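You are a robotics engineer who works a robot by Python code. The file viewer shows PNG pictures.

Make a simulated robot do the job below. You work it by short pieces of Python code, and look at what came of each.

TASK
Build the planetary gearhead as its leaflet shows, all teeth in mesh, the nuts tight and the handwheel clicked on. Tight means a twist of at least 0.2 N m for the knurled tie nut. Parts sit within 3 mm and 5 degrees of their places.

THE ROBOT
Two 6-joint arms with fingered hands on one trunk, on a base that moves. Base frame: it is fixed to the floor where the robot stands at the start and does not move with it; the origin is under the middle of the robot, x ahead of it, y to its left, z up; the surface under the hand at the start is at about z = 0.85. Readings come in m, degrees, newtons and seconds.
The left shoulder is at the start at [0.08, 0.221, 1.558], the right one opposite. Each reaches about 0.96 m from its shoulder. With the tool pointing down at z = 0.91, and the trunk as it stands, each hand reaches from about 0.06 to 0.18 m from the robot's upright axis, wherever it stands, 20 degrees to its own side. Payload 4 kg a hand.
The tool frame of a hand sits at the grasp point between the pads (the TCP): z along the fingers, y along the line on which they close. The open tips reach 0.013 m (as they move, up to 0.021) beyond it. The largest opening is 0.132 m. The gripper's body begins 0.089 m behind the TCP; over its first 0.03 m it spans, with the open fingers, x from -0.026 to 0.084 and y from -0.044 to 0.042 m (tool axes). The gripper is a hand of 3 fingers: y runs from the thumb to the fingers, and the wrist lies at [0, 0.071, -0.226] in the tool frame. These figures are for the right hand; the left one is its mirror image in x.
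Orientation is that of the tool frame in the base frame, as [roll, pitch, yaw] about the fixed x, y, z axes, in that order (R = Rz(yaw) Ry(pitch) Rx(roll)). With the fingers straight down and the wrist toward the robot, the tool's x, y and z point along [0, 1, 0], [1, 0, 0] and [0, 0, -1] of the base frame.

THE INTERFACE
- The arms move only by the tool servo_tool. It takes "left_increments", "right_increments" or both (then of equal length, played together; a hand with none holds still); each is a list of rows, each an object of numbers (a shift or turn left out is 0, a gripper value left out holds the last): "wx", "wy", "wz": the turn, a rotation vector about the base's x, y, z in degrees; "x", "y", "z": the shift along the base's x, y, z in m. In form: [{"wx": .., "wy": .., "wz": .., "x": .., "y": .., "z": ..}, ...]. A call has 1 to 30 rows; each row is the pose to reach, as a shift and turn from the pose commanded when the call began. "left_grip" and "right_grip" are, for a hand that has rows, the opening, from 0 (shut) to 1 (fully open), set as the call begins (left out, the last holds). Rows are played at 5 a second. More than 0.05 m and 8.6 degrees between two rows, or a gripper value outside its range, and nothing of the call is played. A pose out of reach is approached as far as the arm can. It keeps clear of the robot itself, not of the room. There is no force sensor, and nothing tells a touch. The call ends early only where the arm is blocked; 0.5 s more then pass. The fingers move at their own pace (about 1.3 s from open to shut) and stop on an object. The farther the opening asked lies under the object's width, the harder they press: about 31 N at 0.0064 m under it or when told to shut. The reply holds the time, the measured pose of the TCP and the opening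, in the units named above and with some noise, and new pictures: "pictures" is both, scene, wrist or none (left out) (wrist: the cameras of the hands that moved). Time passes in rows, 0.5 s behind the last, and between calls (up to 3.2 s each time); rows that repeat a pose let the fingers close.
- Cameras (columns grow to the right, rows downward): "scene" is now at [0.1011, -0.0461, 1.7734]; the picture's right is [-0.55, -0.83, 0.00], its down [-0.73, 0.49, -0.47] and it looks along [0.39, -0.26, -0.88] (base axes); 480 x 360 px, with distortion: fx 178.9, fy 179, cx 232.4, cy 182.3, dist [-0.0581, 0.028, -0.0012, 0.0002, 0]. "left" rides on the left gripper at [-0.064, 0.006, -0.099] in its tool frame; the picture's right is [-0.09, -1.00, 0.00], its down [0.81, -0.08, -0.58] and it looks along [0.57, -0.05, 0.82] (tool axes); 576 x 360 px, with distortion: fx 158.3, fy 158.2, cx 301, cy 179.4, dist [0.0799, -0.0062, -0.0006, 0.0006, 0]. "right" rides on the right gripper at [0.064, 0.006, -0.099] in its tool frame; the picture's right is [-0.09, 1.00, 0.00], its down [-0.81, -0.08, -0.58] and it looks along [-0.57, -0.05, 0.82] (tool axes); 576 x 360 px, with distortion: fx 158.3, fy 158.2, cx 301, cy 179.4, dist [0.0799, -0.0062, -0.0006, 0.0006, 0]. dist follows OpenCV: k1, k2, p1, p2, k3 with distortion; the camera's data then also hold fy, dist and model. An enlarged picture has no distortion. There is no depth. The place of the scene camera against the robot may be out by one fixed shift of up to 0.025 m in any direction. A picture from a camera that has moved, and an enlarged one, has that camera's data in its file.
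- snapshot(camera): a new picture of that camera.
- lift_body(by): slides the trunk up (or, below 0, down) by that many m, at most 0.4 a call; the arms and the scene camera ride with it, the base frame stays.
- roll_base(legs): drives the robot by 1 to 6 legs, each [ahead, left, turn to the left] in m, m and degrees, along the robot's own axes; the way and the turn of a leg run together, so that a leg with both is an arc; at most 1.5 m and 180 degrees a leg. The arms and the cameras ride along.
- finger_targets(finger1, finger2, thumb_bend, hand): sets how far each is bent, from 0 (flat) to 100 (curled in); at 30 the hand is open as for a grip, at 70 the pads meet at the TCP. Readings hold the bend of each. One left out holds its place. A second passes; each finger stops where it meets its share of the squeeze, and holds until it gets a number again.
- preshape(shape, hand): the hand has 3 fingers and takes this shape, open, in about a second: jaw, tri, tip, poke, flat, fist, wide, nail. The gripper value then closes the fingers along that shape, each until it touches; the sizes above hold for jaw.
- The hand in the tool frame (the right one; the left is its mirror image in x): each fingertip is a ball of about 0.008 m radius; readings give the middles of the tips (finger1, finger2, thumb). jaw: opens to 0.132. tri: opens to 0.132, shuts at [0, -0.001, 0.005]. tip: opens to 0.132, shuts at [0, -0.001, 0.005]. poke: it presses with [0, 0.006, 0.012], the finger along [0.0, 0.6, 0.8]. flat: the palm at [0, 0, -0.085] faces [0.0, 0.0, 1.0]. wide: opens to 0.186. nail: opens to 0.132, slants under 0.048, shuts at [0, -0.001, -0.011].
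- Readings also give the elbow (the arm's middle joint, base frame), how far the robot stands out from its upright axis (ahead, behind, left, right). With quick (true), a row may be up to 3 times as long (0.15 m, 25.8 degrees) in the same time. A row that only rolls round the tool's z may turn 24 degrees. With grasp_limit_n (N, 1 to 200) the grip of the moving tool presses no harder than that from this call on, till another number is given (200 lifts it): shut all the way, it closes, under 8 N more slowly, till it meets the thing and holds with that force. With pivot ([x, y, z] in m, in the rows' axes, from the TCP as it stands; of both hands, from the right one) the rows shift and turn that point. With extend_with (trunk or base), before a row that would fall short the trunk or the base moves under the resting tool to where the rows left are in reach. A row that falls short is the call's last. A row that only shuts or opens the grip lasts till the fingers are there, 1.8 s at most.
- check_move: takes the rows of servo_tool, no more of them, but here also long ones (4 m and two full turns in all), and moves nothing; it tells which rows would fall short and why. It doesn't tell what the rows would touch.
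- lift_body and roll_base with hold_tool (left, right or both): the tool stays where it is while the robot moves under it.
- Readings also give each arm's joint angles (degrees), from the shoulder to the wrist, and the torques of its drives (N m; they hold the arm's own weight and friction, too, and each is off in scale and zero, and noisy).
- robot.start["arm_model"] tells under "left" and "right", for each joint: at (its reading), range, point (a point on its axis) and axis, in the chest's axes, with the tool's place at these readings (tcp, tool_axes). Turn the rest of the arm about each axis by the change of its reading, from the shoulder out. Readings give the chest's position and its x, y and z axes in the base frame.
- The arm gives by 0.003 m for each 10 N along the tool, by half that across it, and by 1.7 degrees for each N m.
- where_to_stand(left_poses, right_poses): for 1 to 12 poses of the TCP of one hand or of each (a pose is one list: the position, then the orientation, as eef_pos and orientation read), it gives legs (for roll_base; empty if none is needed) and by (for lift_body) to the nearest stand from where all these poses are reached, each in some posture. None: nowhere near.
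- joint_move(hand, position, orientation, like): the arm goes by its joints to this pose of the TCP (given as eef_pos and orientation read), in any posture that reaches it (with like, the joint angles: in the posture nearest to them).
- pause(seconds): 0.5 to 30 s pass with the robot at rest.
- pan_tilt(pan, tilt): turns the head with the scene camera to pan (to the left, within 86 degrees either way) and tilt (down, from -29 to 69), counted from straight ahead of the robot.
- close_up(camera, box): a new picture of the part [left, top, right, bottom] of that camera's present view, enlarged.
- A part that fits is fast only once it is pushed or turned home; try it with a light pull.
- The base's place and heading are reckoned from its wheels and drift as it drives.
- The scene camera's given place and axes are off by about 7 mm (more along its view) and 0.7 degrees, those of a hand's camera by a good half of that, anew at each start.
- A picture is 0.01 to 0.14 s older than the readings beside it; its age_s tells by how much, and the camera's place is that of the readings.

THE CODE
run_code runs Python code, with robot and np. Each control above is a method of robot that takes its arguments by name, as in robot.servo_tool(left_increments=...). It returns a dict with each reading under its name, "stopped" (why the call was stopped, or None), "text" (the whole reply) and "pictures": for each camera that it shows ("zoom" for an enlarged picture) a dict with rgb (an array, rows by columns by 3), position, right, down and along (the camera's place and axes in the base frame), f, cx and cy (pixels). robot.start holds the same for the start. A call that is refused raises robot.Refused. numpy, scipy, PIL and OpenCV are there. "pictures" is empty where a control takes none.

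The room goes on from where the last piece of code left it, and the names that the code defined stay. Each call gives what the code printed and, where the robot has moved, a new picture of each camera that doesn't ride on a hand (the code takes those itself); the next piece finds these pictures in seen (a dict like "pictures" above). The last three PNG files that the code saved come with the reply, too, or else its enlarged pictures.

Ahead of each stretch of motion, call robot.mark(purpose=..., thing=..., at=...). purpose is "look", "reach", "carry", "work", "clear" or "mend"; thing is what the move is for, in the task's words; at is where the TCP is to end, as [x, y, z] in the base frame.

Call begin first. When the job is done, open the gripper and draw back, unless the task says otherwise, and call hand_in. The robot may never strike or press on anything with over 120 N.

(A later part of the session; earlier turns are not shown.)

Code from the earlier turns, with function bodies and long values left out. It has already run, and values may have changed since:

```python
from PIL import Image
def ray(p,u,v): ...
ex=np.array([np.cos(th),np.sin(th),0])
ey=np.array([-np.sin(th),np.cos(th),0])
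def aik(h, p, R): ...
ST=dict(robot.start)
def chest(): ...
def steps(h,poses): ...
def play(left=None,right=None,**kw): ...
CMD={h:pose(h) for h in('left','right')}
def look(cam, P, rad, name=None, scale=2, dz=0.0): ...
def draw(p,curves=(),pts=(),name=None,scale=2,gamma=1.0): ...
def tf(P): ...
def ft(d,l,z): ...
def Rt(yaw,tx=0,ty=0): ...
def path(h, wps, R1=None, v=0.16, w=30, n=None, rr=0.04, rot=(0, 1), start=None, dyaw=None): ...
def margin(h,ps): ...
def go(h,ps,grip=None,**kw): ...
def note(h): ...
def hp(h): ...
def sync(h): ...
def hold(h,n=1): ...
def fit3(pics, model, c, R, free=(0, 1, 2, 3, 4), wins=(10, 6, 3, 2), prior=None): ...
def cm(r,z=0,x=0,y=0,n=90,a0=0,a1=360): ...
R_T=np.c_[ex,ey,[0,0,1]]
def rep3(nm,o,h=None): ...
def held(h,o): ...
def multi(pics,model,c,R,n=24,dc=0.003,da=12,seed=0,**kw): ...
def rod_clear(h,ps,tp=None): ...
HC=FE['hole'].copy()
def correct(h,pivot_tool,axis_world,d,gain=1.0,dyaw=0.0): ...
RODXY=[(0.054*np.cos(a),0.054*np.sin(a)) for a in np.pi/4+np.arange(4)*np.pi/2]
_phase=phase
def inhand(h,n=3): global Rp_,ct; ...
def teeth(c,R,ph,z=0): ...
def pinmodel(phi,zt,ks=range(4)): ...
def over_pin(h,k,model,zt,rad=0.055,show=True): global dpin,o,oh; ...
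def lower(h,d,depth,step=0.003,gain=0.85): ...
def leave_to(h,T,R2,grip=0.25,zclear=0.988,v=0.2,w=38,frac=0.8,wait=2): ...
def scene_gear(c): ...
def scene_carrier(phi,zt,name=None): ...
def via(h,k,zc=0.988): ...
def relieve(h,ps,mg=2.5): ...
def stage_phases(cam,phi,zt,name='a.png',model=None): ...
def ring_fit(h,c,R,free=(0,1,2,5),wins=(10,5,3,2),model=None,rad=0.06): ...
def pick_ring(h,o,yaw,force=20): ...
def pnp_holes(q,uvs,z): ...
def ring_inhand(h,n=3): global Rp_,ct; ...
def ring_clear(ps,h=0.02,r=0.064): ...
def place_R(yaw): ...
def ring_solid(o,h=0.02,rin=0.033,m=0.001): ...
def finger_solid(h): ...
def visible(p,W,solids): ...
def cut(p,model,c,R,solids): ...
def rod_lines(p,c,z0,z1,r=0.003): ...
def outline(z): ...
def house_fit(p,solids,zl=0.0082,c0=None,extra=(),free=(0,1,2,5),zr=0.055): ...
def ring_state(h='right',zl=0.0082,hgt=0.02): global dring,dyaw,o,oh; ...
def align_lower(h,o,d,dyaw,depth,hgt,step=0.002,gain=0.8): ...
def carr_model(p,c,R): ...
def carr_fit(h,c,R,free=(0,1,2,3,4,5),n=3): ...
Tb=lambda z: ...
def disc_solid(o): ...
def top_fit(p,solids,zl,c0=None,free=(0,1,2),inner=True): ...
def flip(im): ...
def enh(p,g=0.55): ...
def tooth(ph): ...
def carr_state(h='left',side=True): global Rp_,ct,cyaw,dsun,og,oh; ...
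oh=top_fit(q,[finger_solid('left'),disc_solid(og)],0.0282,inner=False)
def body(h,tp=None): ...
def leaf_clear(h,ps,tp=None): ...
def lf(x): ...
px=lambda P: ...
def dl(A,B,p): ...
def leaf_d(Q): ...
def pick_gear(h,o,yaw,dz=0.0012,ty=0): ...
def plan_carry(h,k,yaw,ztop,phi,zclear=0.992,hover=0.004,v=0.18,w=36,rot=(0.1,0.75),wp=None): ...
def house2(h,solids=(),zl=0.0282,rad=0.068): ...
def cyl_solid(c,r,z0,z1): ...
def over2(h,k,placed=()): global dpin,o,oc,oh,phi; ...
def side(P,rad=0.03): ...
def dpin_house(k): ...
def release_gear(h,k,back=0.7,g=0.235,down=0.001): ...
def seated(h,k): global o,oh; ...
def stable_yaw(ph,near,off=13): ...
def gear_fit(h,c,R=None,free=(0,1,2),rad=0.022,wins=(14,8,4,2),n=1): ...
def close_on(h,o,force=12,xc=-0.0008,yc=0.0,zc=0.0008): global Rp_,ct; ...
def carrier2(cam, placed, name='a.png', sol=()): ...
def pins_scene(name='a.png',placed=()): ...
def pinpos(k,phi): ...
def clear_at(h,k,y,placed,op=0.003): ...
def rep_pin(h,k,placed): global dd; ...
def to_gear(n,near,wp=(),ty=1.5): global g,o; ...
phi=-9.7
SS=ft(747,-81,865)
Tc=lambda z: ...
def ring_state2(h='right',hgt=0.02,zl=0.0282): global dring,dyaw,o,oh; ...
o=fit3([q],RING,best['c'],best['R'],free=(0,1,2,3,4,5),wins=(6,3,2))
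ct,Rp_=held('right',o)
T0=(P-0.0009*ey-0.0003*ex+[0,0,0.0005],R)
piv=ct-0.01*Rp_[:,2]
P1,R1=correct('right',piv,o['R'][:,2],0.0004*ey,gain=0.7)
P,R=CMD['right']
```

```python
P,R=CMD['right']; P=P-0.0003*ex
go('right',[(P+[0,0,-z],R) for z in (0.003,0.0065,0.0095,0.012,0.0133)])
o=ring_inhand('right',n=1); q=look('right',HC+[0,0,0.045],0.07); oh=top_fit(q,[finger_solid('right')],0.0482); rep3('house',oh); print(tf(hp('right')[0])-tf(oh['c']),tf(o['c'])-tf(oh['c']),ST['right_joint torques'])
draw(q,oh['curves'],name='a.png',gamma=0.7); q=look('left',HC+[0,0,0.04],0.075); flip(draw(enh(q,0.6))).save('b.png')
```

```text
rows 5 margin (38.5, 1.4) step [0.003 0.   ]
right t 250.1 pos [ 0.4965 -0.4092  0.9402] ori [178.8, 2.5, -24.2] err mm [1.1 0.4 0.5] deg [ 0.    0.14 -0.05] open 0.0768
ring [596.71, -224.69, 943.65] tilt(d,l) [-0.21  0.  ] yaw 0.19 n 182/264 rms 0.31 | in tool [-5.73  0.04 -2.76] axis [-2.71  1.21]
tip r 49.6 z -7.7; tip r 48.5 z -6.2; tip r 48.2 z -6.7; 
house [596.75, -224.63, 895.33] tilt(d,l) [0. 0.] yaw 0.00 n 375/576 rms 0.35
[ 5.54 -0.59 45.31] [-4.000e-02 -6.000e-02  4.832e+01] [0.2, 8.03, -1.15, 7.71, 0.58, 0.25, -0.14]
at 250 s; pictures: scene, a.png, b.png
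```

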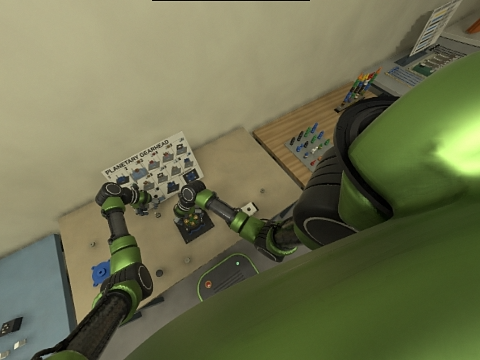

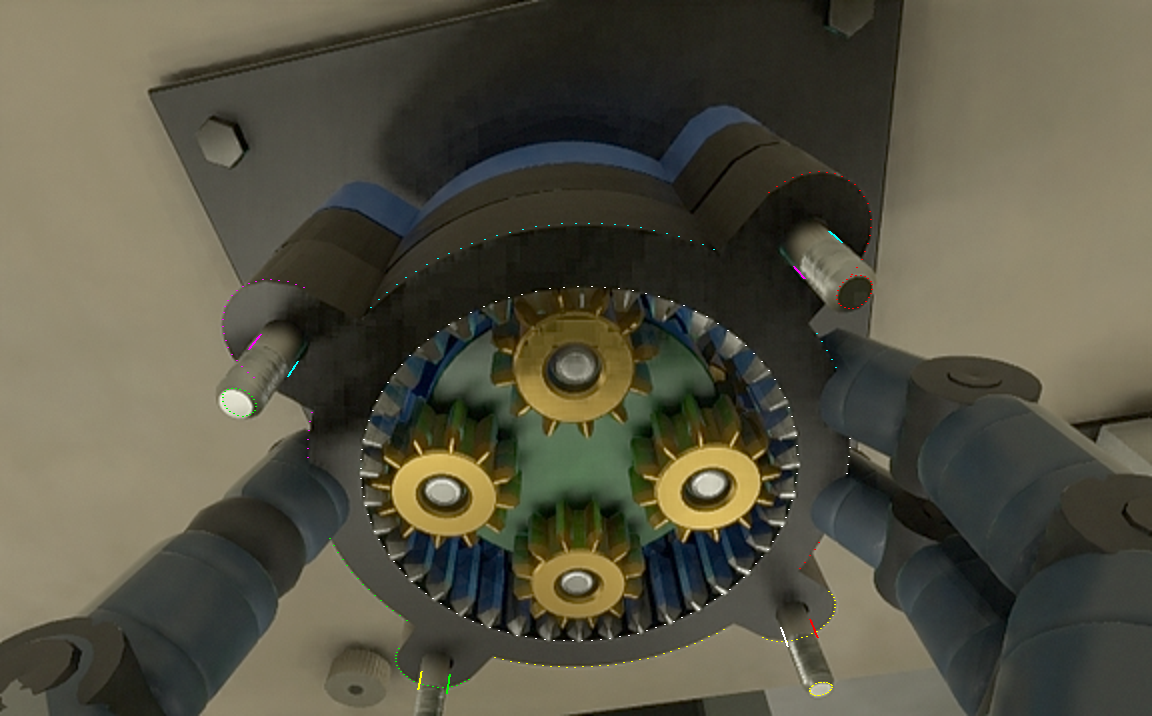

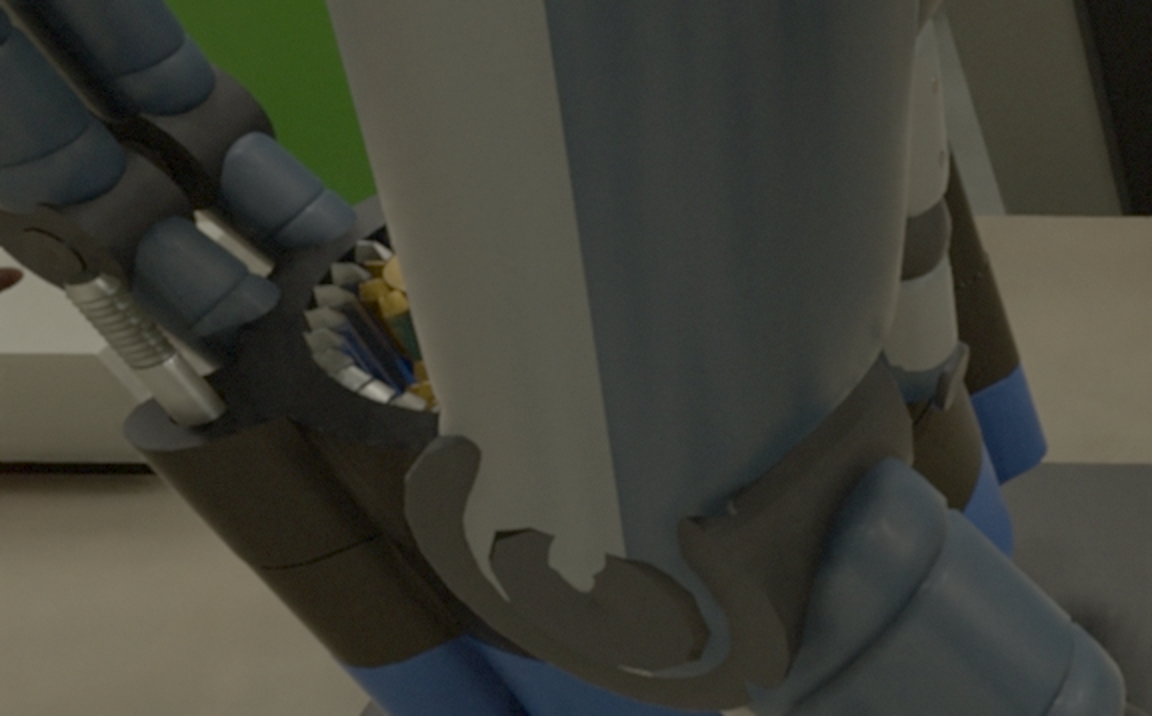

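```python
ph2,phs=stage_phases('right',phi,0.0464-0.0015,'a.png')
for h in ('left','right'):
    am=robot.start['arm_model'][h]; print(h,[ (j['range']) for j in am['joints']] if 'joints' in am else am)
    print(ST[h+'_joint angles'])
```

```text
carrier [597.85, -224.27, 941.89] tilt(d,l) [0. 0.] yaw -9.40 n 62/120 rms 0.36
0 [-0.6  0.3 -0.1] 100 ridge [1.07 0.01] silh [0.6  0.09]
1 [-0.6 -0.1  0. ] 120 ridge [7.07 0.06] silh [6.52 0.26]
2 [-0.4 -0.2 -0.2] 113 ridge [2.48 0.04] silh [0.45 0.1 ]
3 [-0.7  0.3 -0.1] 119 ridge [3.88 0.09] silh [4.66 0.26]
wanted 3.802209269006859
left {'at': [0.02, 38.95, 0.0, 36.86, 0.01, -115.58, -0.01], 'range': [[-107.0, 107.0], [-66.0, 124.0], [0.0, 0.0], [2.0, 147.0], [-164.0, 164.0], [-115.0, 115.0], [-172.0, 172.0]], 'point': [[0.076, 0.2224, 0.1037], [0.0763, 0.2223, 0.0001], [0.1472, 0.2222, -0.0872], [0.3421, 0.2221, -0.267], [0.4391, 0.2221, -0.3304], [0.6647, 0.2221, -0.3869], [0.62, 0.222, -0.4408]], 'axis': [[-0.0024, 0.0009, 1.0], [0.0003, -1.0, 0.0009], [0.0, 0.0, 0.0], [0.0003, -1.0, 0.0009], [-0.9701, 0.0, 0.2428], [0.0003, -1.0, 0.0011], [0.6379, 0.001, 0.7701]], 'slides': [False, False, False, False, False, False, False], 'tcp': [0.5954, 0.2218, -0.6129], 'tool_axes': [[-0.0002, 1.0, -0.0011], [1.0, 0.0002, 0.0064], [0.0064, -0.0011, -1.0]]}
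[-3.2, 17.6, 0.0, 72.3, 38.4, -92.8, 87.2]
right {'at': [63.26, 10.88, 0.0, 80.65, -37.05, -108.01, -69.83], 'range': [[-107.0, 107.0], [-66.0, 124.0], [0.0, 0.0], [2.0, 147.0], [-164.0, 164.0], [-115.0, 115.0], [-172.0, 172.0]], 'point': [[0.076, -0.2193, 0.1041], [0.0763, -0.2194, 0.0005], [0.0861, -0.2385, -0.1099], [0.1257, -0.3162, -0.3603], [0.1755, -0.4149, -0.3951], [0.2801, -0.6225, -0.3885], [0.2353, -0.6225, -0.4423]], 'axis': [[0.0024, -0.0009, -1.0], [-0.8931, -0.4499, -0.0017], [0.0, 0.0, 0.0], [-0.8931, -0.4499, -0.0017], [0.4497, -0.8927, 0.0286], [-0.7214, -0.3441, 0.6009], [-0.6398, -0.0007, -0.7685]], 'slides': [False, False, False, False, False, False, False], 'tcp': [0.2103, -0.6227, -0.6144], 'tool_axes': [[0.0001, 1.0, -0.001], [1.0, -0.0001, 0.0039], [0.0039, -0.001, -1.0]]}
[-22.0, -1.6, 0.0, 92.3, 36.2, -75.6, 113.7]
at 250 s; pictures: a.png
```

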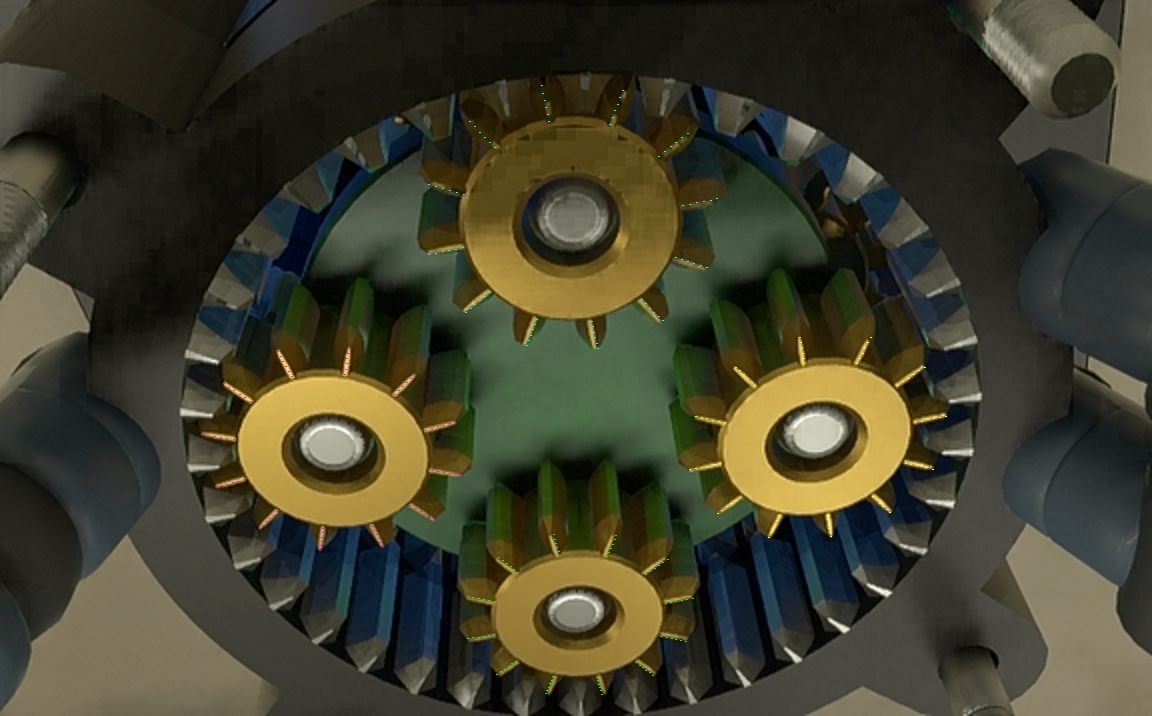

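```python
def yaw_range(h,P,back=0.0,cz=None,side=0.0,mg=3):
    c,A=chest(); c=c-back*ex+side*ey
    if cz: c[2]=cz
    ys=np.arange(-180,180,3.); ok=[]; j7=[]
    for y in ys:
        o_=[a for a in aik(h,A@(P-c),A@Rt(y)) if a[0][5]<0]; ok.append(bool(o_) and o_[0][1]>mg); j7.append(o_[0][0][6] if o_ else np.nan)
    ok=np.array(ok); runs=[]
    if ok.all(): return [(-180,180)]
    i0=np.argmin(ok); s=None
    for j in range(len(ys)+1):
        i=(i0+j)%len(ys)
        if ok[i] and s is None: s=j
        if not ok[i] and s is not None: runs.append((int(ys[(i0+s)%len(ys)]),int(3*(j-s-1)))); s=None
    return runs
RODP=[HC+x*ex+y*ey for x,y in RODXY]
print(chest()[0],tf(chest()[0]))
for back in (0,0.05,0.08,0.11,0.14,0.17):
    print('back',back)
    for h in ('left','right'): print('  ',h,[yaw_range(h,P+[0,0,0.073],back,1.585) for P in RODP])
q=look('left',SS+[0,0,0.015],0.035)
M=[(cm(0.0092,0,n=60,a0=-120,a1=120),0)]
osn=max((fit3([q],M,SS+dx*ex+dy*ey,R_T,free=(0,1,2),wins=(14,8,4,2)) for dx in (-.002,0,.002) for dy in (-.002,0,.002)),key=lambda x:x['n']); rep3('sun hub',osn,'left')
qs=q
o_,d_=ray(q,(582+.5)/2-.5,(473+.5)/2-.5); ts=np.linspace(0.1,0.25,1501); Pz=o_+ts[:,None]*d_; i=np.argmin(np.linalg.norm((Pz-osn['c'])[:,:2],axis=1)); print('top',tf(Pz[i]),np.linalg.norm((Pz[i]-osn['c'])[:2]),'r top',38/2/q['f']*((Pz[i]-o_)@q['along']),'r shaft',52.5/2/q['f']*((Pz[i]-o_)@q['along']))
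print('ridge',_phase(q,osn['c'],None,half=180,rs=(0.0105,0.011,0.0115,0.012),z=0,fn=lambda I:I.sum(-1)/300))
q=look('scene',SS+[0,0,0.015],0.03,'b.png',2)
```

```text
[ 0.1045 -0.2593  1.5795] [ 183.23 -211.15 1579.5 ]
back 0
   left [[(-108, 105), (129, 105)], [(-114, 99), (129, 99)], [(-123, 105), (114, 105)], [(-117, 111), (114, 111)]]
   right [[(-174, 108), (-48, 108)], [(-162, 102), (-42, 102)], [(-168, 99), (-51, 99)], [(-57, 105), (-180, 105)]]
back 0.05
   left [[(-105, 111), (123, 114)], [(-111, 105), (129, 102)], [(-120, 111), (114, 108)], [(-114, 126), (102, 126)]]
   right [[(-51, 117), (171, 120)], [(-171, 108), (-45, 105)], [(-177, 105), (-57, 105)], [(-60, 111), (171, 111)]]
back 0.08
   left [[(-105, 120), (117, 120)], [(-108, 105), (126, 108)], [(-117, 114), (114, 111)], [(-111, 342)]]
   right [[(-54, 132), (156, 132)], [(-177, 111), (-48, 108)], [(-57, 105), (-180, 105)], [(-60, 117), (165, 117)]]
back 0.11
   left [[(-102, 147), (90, 150)], [(-108, 111), (126, 108)], [(-114, 120), (108, 120)], [(-111, 120), (114, 117)]]
   right [[(-54, 138), (150, 138)], [(-51, 114), (177, 114)], [(-60, 108), (174, 108)], [(-63, 132), (150, 129)]]
back 0.14
   left [[(-102, 123), (117, 123)], [(-105, 117), (120, 117)], [(-114, 135), (96, 132)], [(-108, 93), (141, 93)]]
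   right [[(-57, 108), (-180, 108)], [(-51, 123), (168, 123)], [(-60, 114), (168, 114)], [(-63, 141), (138, 141)]]
back 0.17
   left [[(-102, 96), (144, 99)], [(-105, 129), (111, 126)], [(-111, 138), (93, 138)], [(-108, 72), (162, 72)]]
   right [[(-156, 81), (-57, 81)], [(-54, 342)], [(-60, 120), (159, 123)], [(-63, 105), (174, 105)]]
sun hub [747.14, -81.87, 861.03] tilt(d,l) [0. 0.] yaw 0.00 n 59/60 rms 0.20 | in tool [ -5.28  -4.02 103.92] axis [0.68 1.46]
top [747.14 -81.63 900.47] 0.00023596122240147224 r top 0.0034074851887513713 r shaft 0.004707709800248605
ridge (26.413686928745054, 0.09599173561055795)
at 250 s; pictures: b.png
```

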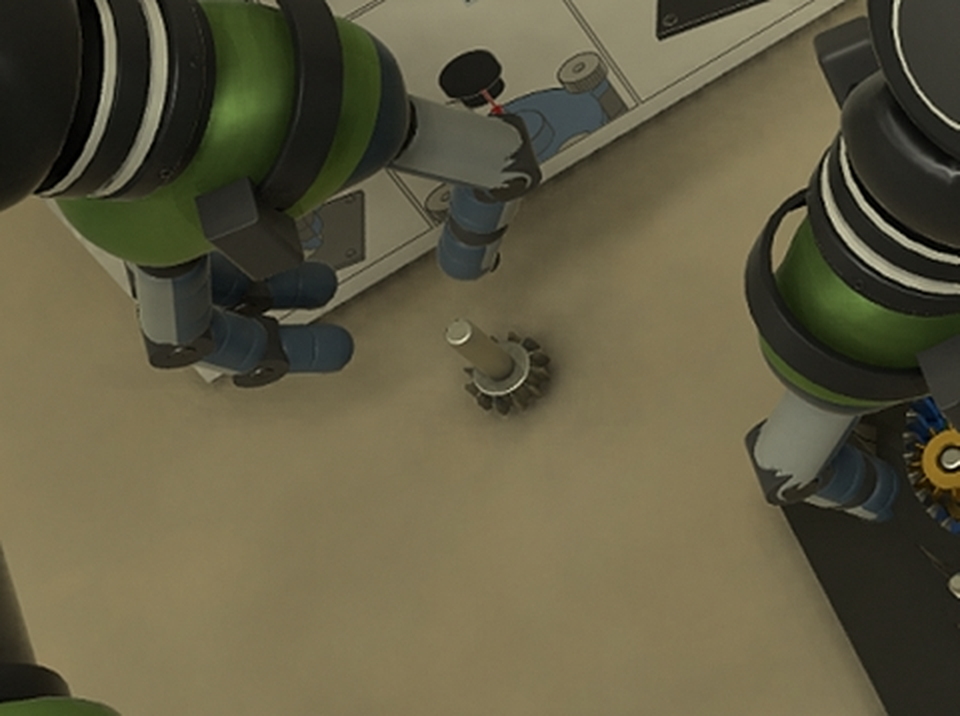

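```python
NUT={'n1':ft(790,267,865.7),'n2':ft(547.1,148.8,865.7),'n3':ft(457.1,-109.4,865.7),'n4':ft(550,-645,865.7)}
ims=[]
for n,c in NUT.items():
    q=look('scene',c,0.02)
    try:
        f=max((fit3([q],[(cm(0.0121,0,n=60),0),(cm(0.003,0,n=20),0)],c+dx*ex+dy*ey,R_T,free=(0,1),wins=(10,5,3,2)) for dx in (-.004,0,.004) for dy in (-.004,0,.004)),key=lambda x:x['n']); rep3(n,f); cur=f['curves']
        if f['n']>45: NUT[n]=f['c']
    except Exception as e: print(n,e); cur=[]
    ims.append(draw(q,cur,scale=1))
W=Image.new('RGB',(960,720))
for i,im in enumerate(ims): W.paste(im,(480*(i%2),360*(i//2)))
W.save('a.png')
print(yaw_range('right',NUT['n4']),yaw_range('right',NUT['n4']+[0,0,0.1]))
```

```text
n1 [787.82, 266.24, 865.7] tilt(d,l) [0. 0.] yaw 0.00 n 52/80 rms 0.25
n2 [545.14, 149.14, 865.7] tilt(d,l) [0. 0.] yaw 0.00 n 32/80 rms 0.40
n3 [456.81, -109.23, 865.7] tilt(d,l) [0. 0.] yaw 0.00 n 80/80 rms 0.21
n4 [551.52, -645.53, 865.7] tilt(d,l) [0. 0.] yaw 0.00 n 74/80 rms 0.23
[(-120, 147), (81, 147)] [(-117, 99), (126, 99)]
at 250 s; pictures: a.png
```

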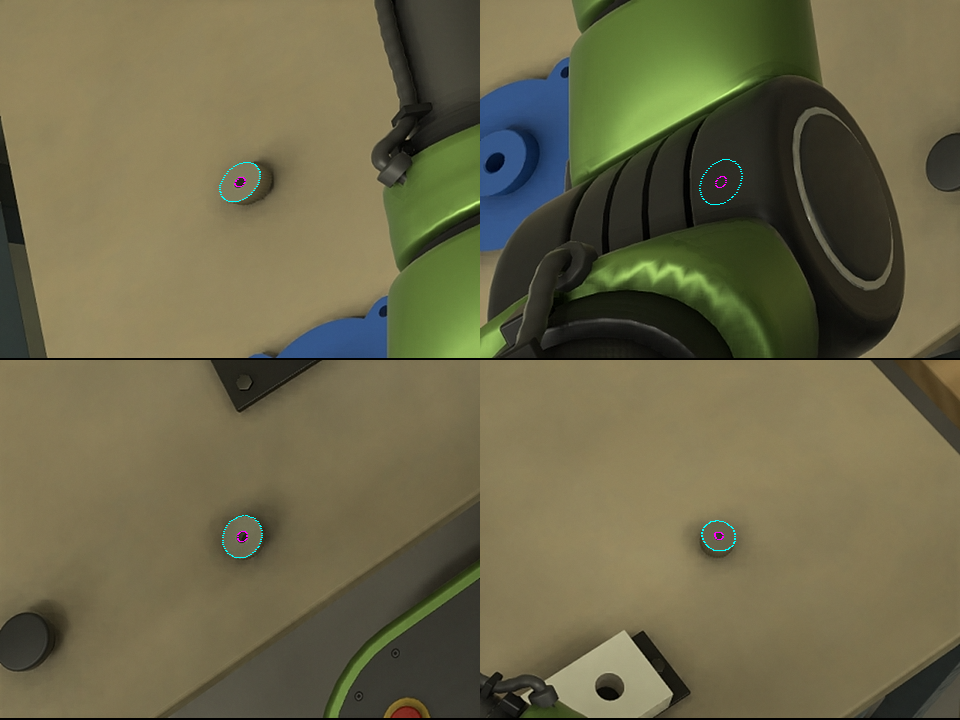

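```python
sync('right'); sync('left'); P,R=CMD['right']
T=NUT['n4']+[0,0,0.11]
pr=[(P,R)]*2+path('right',[np.r_[P[:2],0.995],np.r_[P[:2]*0.3+0.7*T[:2],0.995],T],Rt(-85,-1.0),v=0.2,w=38,rot=(0.2,0.95),rr=0.025); pr=pr+[pr[-1]]
STOP=np.r_[osn['c'][:2],0.9015]; RL=Rt(173,-1.5,1.0); TL=STOP+[0,0,0.024]-RL@[0,0.0035,0]; TL[2]=0.9255
pl=[CMD['left']]*10+path('left',[TL],RL,n=len(pr)-11)
tpr=np.array(ST['right_fingertips']); tpr[:2,1]=0.061; tpr[2,1]=-0.061
print(len(pr),rod_clear('right',pr,tpr),margin('right',pr),steps('right',pr),margin('left',pl),leaf_clear('left',pl))
robot.mark(purpose='clear',thing='second ring gear',at=[float(x) for x in T])
play(left=pl,right=pr,right_grip=0.81); note('left'); note('right')
q=look('left',STOP-[0,0,0.02],0.035,'a.png',2); qs=q
side(HC+[0,0,0.05],0.06)
```

```text
22 21.9 (28.8, 5.8) (np.float64(0.03295665505085279), np.float64(7.469873488809514)) (22.8, 1.6) 52.1
left t 256.6 pos [ 0.6766 -0.3236  0.9257] ori [178.4, -0.7, 154.1] err mm [-1.6  0.2  0.2] deg [-0.04 -0.31  0.1 ] open 0.0302
right t 256.6 pos [ 0.3111 -0.79    0.9746] ori [178.9, -0.1, -104.2] err mm [-0.2 -0.1 -1.1] deg [-0.07  0.12 -0.2 ] open 0.1078
at 257 s; pictures: scene, a.png, b.png
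```

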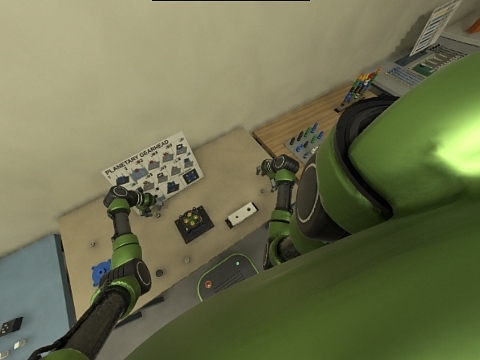

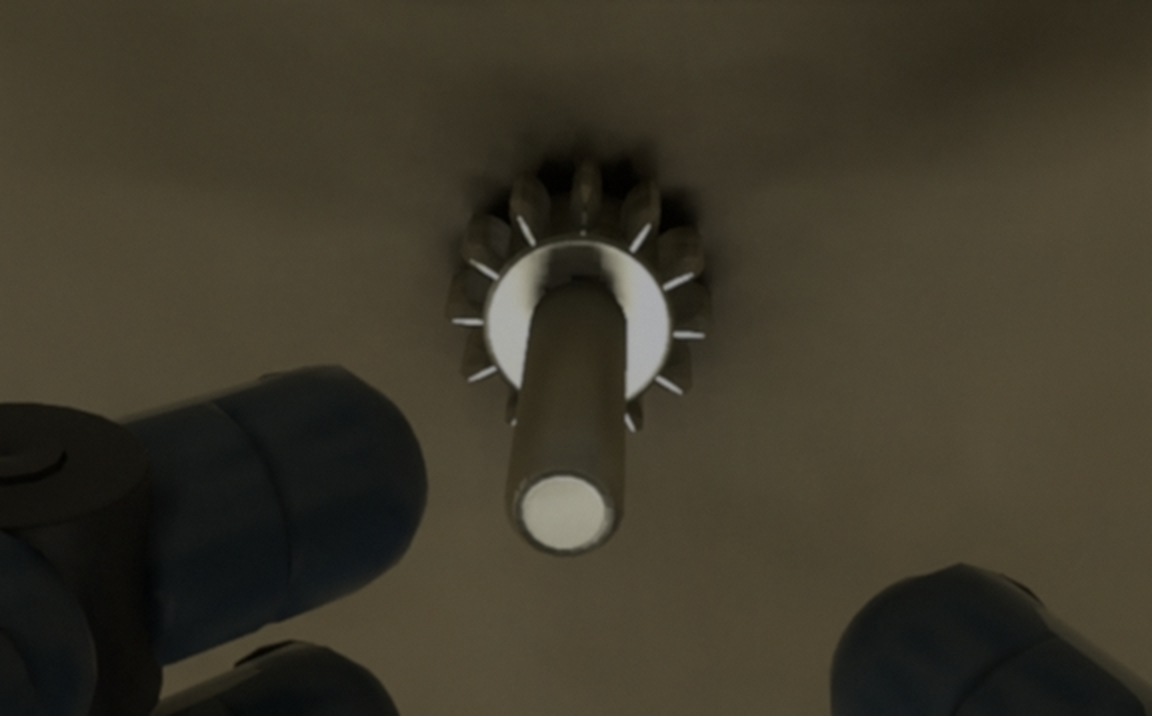

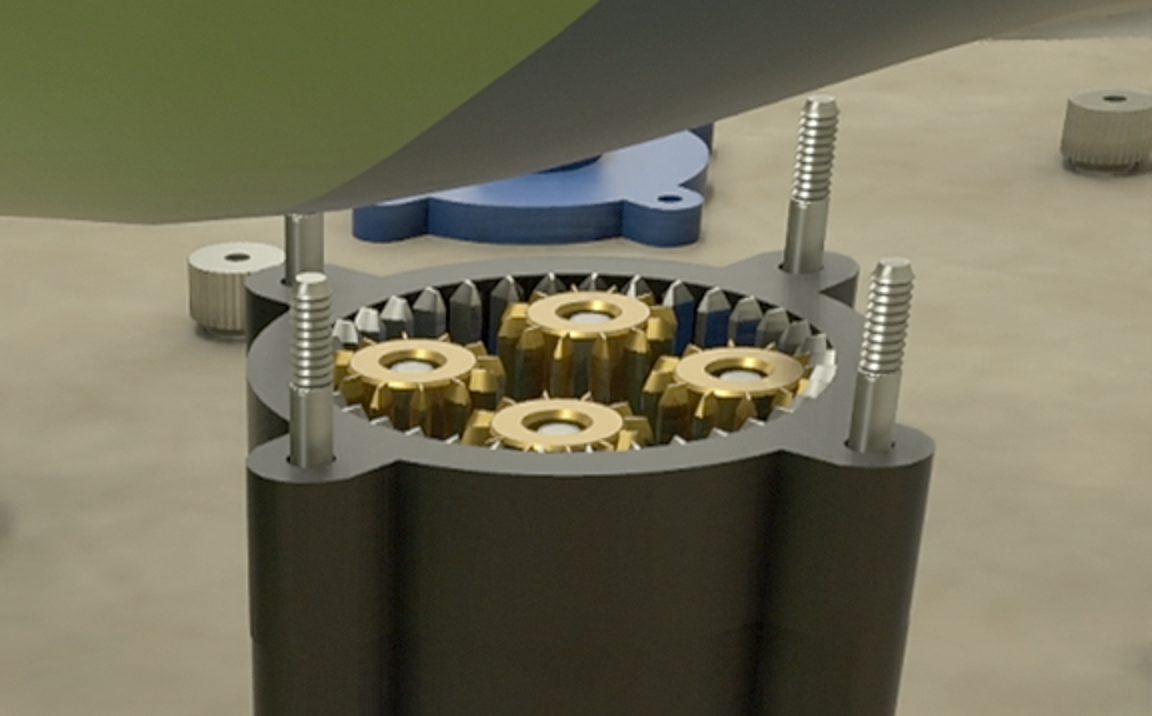

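```python
q=qs
M=[(cm(0.0092,0,n=60,a0=-125,a1=125),0)]
osn=max((fit3([q],M,osn['c']+dx*ex+dy*ey+[0,0,dz],R_T,free=(0,1,2),wins=(10,6,3,2)) for dx in (-.001,.001) for dy in (-.001,.001) for dz in (0,0.003)),key=lambda x:x['n']); rep3('sun hub',osn,'left')
def on_axis(q,u,v,c):
    o_,d_=ray(q,(u+.5)/2-.5,(v+.5)/2-.5); ts=np.linspace(0.05,0.6,5501); Pz=o_+ts[:,None]*d_; i=np.argmin(np.linalg.norm((Pz-c)[:,:2],axis=1)); return Pz[i],np.linalg.norm((Pz[i]-c)[:2])
Pt,e=on_axis(q,564,512,osn['c']); s_=((Pt-q['position'])@q['along'])/q['f']/2; print(tf(Pt),e,'r top',43*s_,'r shaft',57.5*s_)
q2=look('scene',SS+[0,0,0.015],0.03,'b.png',2)
print('ridge',_phase(q,osn['c'],None,half=180,rs=(0.0105,0.011,0.0115,0.012),z=0,fn=lambda I:I.sum(-1)/300))
H=Pt[2]-osn['c'][2]; c=osn['c']
draw(q,[c+cm(0.0092),c+cm(0.0036,H),c+cm(0.005,H-0.002),c+cm(0.005,0),c+cm(0.0135,-0.0105),c+cm(0.0135,-0.0028)],name='a.png',gamma=0.6)
print(ST['left_fingertips'])
```

```text
sun hub [746.68, -81.4, 862.01] tilt(d,l) [0. 0.] yaw 0.00 n 60/60 rms 0.21 | in tool [-1.53  2.55 64.01] axis [0.67 1.56]
[746.65 -81.47 900.96] 7.653179864090741e-05 r top 0.0035508902349126316 r shaft 0.0047482834536622396
ridge (25.788753217754287, 0.0725555249191509)
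[[-0.0118, 0.0232, 0.0052], [0.0126, 0.0239, 0.0057], [0.0002, -0.0235, 0.0044]]
at 257 s; pictures: b.png, a.png
```

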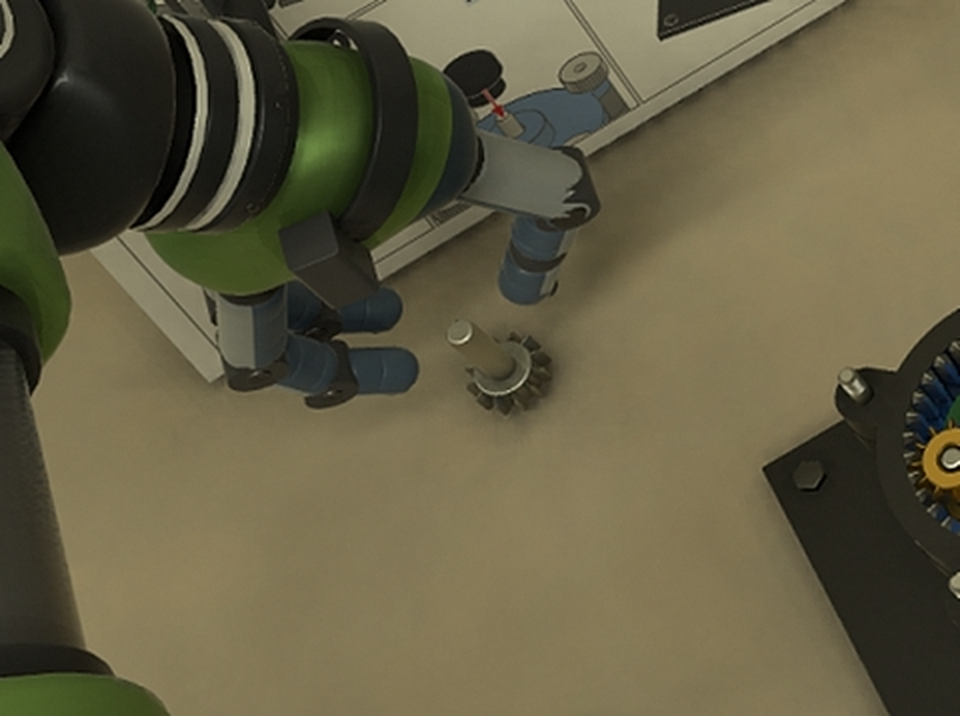

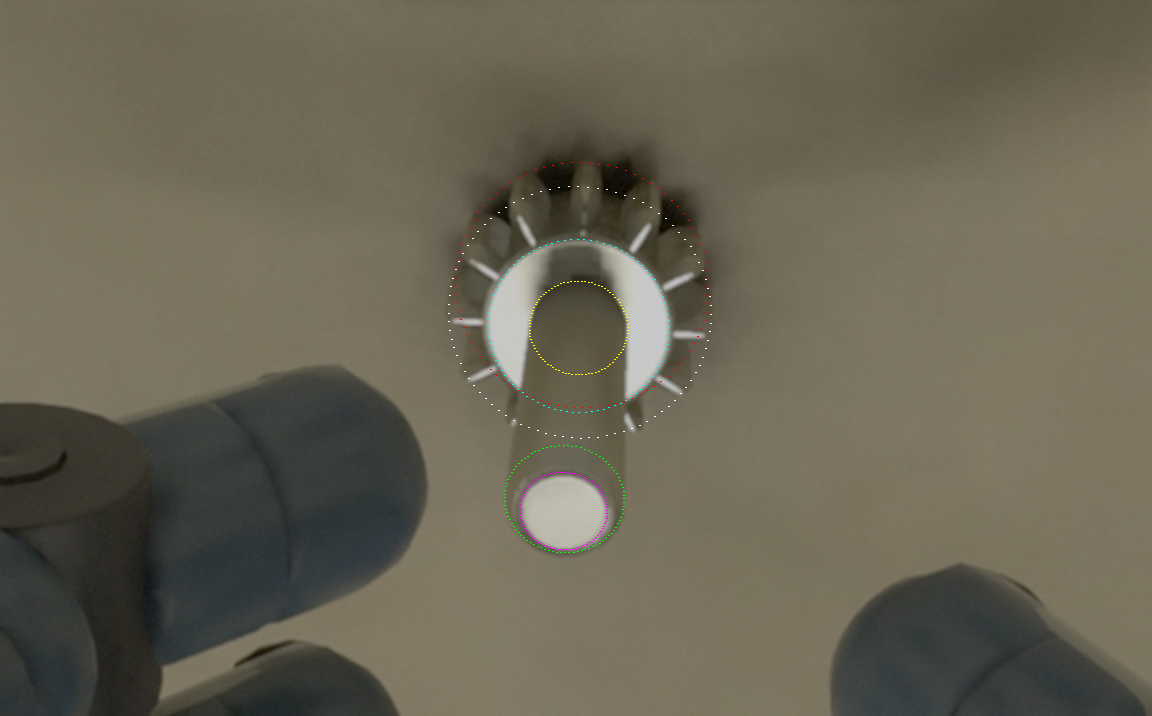

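```python
HS=0.039
def sun_model(q,c,R):
    v=R.T@(q['position']-c); a=np.degrees(np.arctan2(v[1],v[0])); n=np.array([-v[1],v[0]])/np.hypot(v[0],v[1])
    L=[(np.c_[np.tile(s*0.005*n,(16,1)),np.linspace(0.004,HS-0.003,16)],0) for s in (1,-1)]
    return [(cm(0.0092,0,n=60,a0=a-125,a1=a+125),0),(cm(0.00355,HS,n=36),0)]+L
def sun_fit(h,c,R,free=(0,1,2),n=1):
    q=look(h,c+[0,0,0.012],0.032); M=cut(q,sun_model(q,c,R),c,R,[finger_solid(h)])
    o=multi([q],M,c,R,n=n,dc=0.001,da=2 if len(free)>3 else 0,free=free,wins=(12,6,3,2)); o['p']=q
    o['ph'],o['amp']=_phase(q,o['c'],o['R'],half=180,rs=(0.0105,0.011,0.0115,0.012),z=0,fn=lambda I:I.sum(-1)/300)
    P,Rh=hp(h); ax=Rh.T@o['R'][:,2]; c_=Rh.T@(o['c']-P); rep3('sun',o,h); print('phase %.1f %.3f'%(o['ph'],o['amp']),'shaft at tip height',((c_+ax*(0.005-c_[2])/ax[2])*1e3).round(2)); draw(q,o['curves']+[teeth(o['c'],R_T,o['ph'])],name='a.png',gamma=0.6); return o
osn=sun_fit('left',osn['c'],R_T)
sync('left'); R=Rt(173,-1.5,1.0); T=osn['c']+[0,0,HS-0.015]-R@np.array([0.0003,0.0033,0.005])
robot.mark(purpose='reach',thing='sun shaft',at=[float(x) for x in T])
ps=path('left',[T+[0,0,0.02],T],R,v=0.05); go('left',ps+[ps[-1]],grip=0.17)
osn=sun_fit('left',osn['c'],R_T); print(ST['left_fingertips'])
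```

```text
sun [746.5, -81.4, 861.55] tilt(d,l) [0. 0.] yaw 0.00 n 85/128 rms 0.25 | in tool [-1.36  2.52 64.47] axis [0.67 1.56]
phase 25.8 0.077 shaft at tip height [-0.66  4.13  5.  ]
rows 6 margin (29.6, 2.9) step [0.009 0.089]
left t 258.1 pos [ 0.6772 -0.3226  0.8906] ori [178.4, -1.0, 154.0] err mm [-1.   0.7  0.1] deg [ 0.09 -0.04 -0.  ] open 0.023
sun [747.03, -81.33, 863.15] tilt(d,l) [0. 0.] yaw 0.00 n 94/128 rms 0.29 | in tool [-1.32  2.48 28.29] axis [0.98 1.51]
phase 26.5 0.034 shaft at tip height [-0.92  3.1   5.  ]
[[-0.0123, 0.0198, 0.0051], [0.012, 0.0189, 0.0052], [-0.0007, -0.0202, 0.0042]]
at 258 s; pictures: scene, a.png
```

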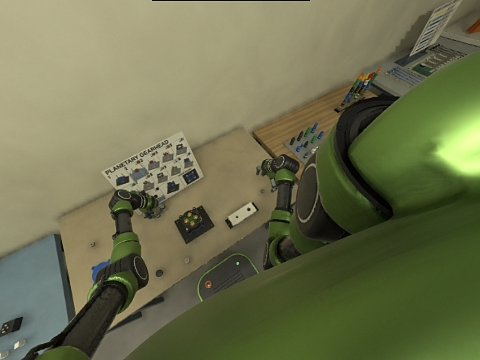

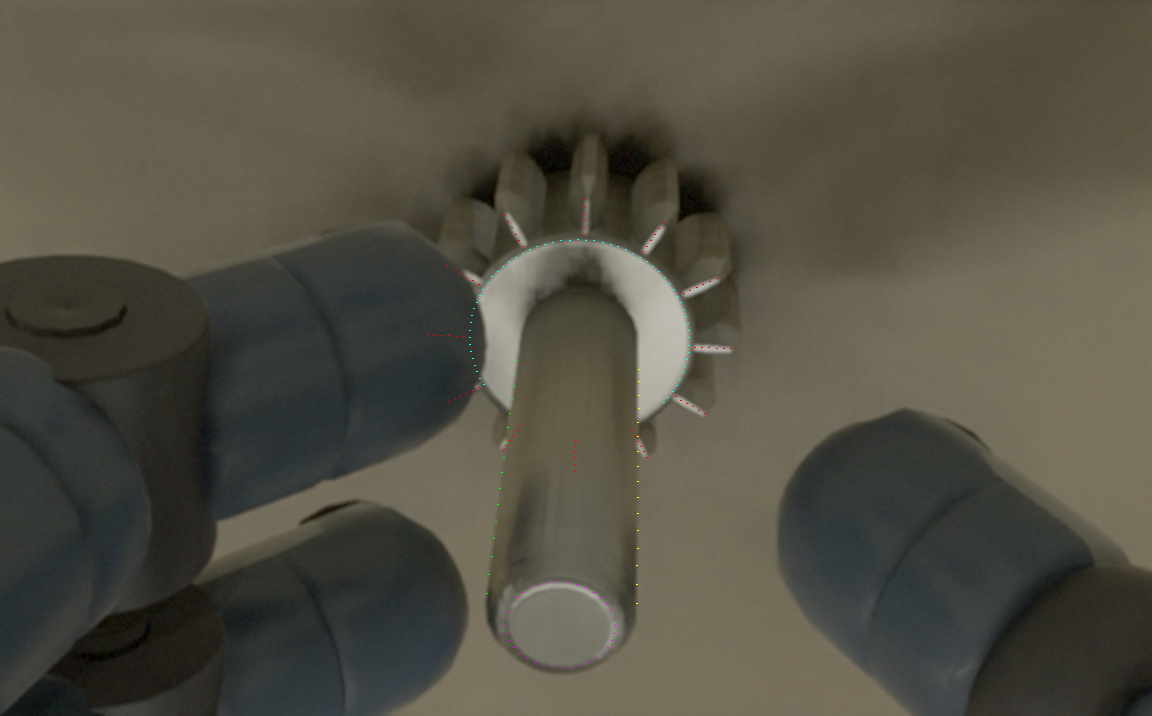

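```python
go('left',hold('left',4),grip=0.0,grasp_limit_n=6); print(ST['left_fingertips'],ST['left_bend'])
osn=sun_fit('left',osn['c'],R_T,free=(0,1,2,3,4),n=4); ct,Rp_=held('left',osn)
q=look('right',osn['c']+[0,0,0.02],0.03); flip(draw(enh(q,0.7))).save('b.png')
```

```text
rows 4 margin (34.8, 2.0) step [0. 0.]
left t 259.8 pos [ 0.6774 -0.3224  0.8903] ori [178.4, -1.0, 154.0] err mm [-0.8  0.9 -0.2] deg [ 0.09 -0.04 -0.  ] open 0.0001
[[-0.012, 0.0066, 0.0039], [0.0126, 0.0044, 0.0035], [0.0001, -0.0062, 0.0035]] [71.0, 72.0, 72.0]
sun [748.92, -80.27, 870.02] tilt(d,l) [ 3.84 -2.41] yaw 0.07 n 33/69 rms 0.39 | in tool [-2.84  3.71 21.11] axis [-3.15 -0.42]
phase 24.2 0.007 shaft at tip height [-3.73  3.59  5.  ]
at 260 s; pictures: scene, a.png, b.png
```

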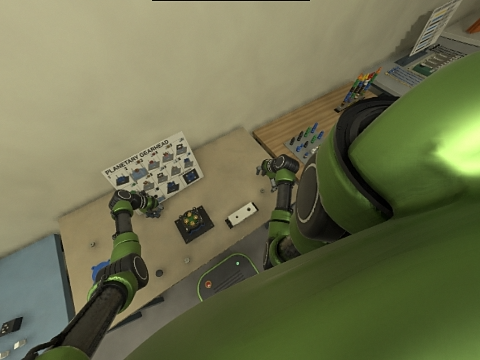

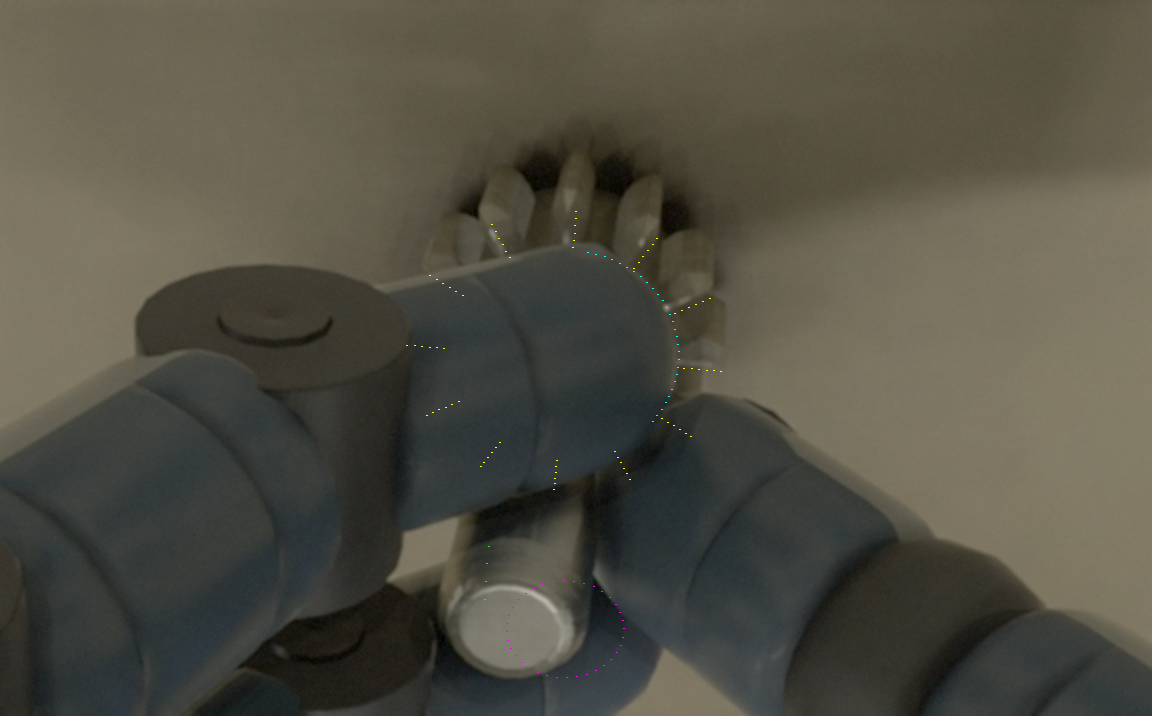

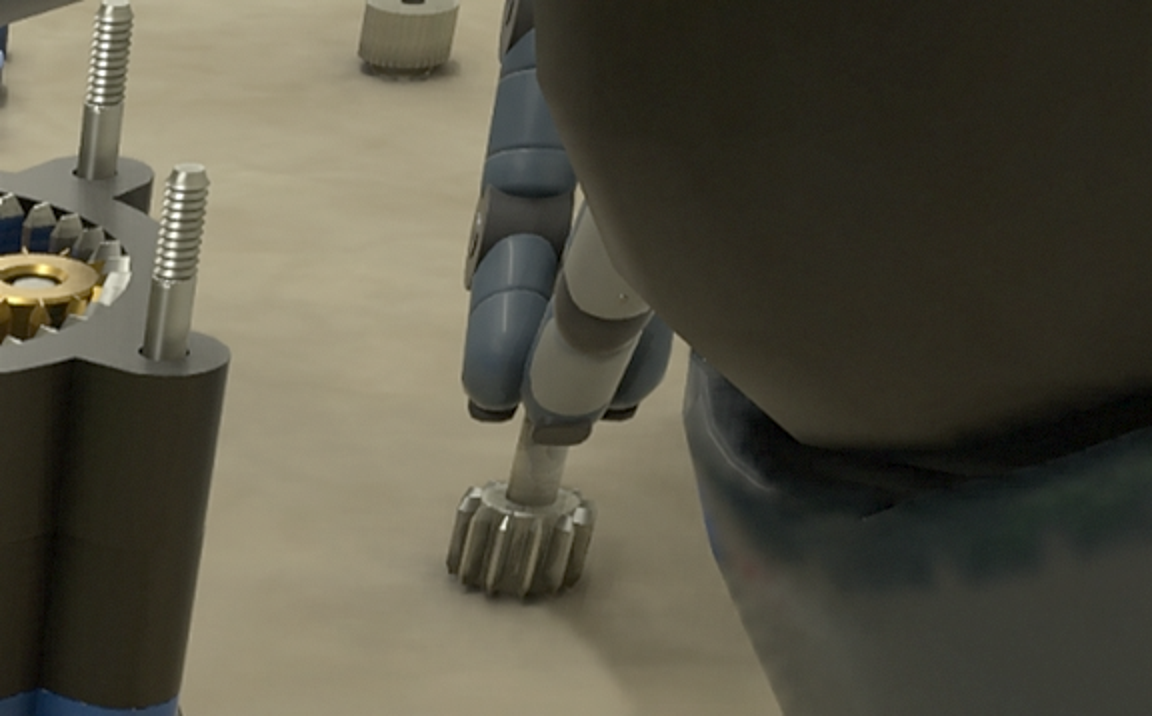

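```python
robot.mark(purpose='carry',thing='sun shaft',at=[float(x) for x in HC+[0,0,0.075]])
P,R=CMD['left']; go('left',[(P+[0,0,z],R) for z in (0.004,0.012,0.022,0.03)])
P,R=hp('left'); c0=P+R@np.array([-0.0012,0.005,0.0283])
q=look('left',c0+[0,0,0.012],0.032); draw(enh(q,0.6),name='a.png'); qs=q
q=look('right',c0+[0,0,0.01],0.03); flip(draw(enh(q,0.7))).save('b.png'); qr=q
qh=look('scene',c0+[0,0,0.015],0.03,'c.png',2)
```

```text
rows 4 margin (29.7, 2.8) step [0.01 0.  ]
left t 261.1 pos [ 0.6773 -0.324   0.9193] ori [178.4, -1.0, 154.0] err mm [-0.9 -0.7 -1.2] deg [ 0.09 -0.04 -0.  ] open 0.0001
at 261 s; pictures: scene, a.png, b.png, c.png
```

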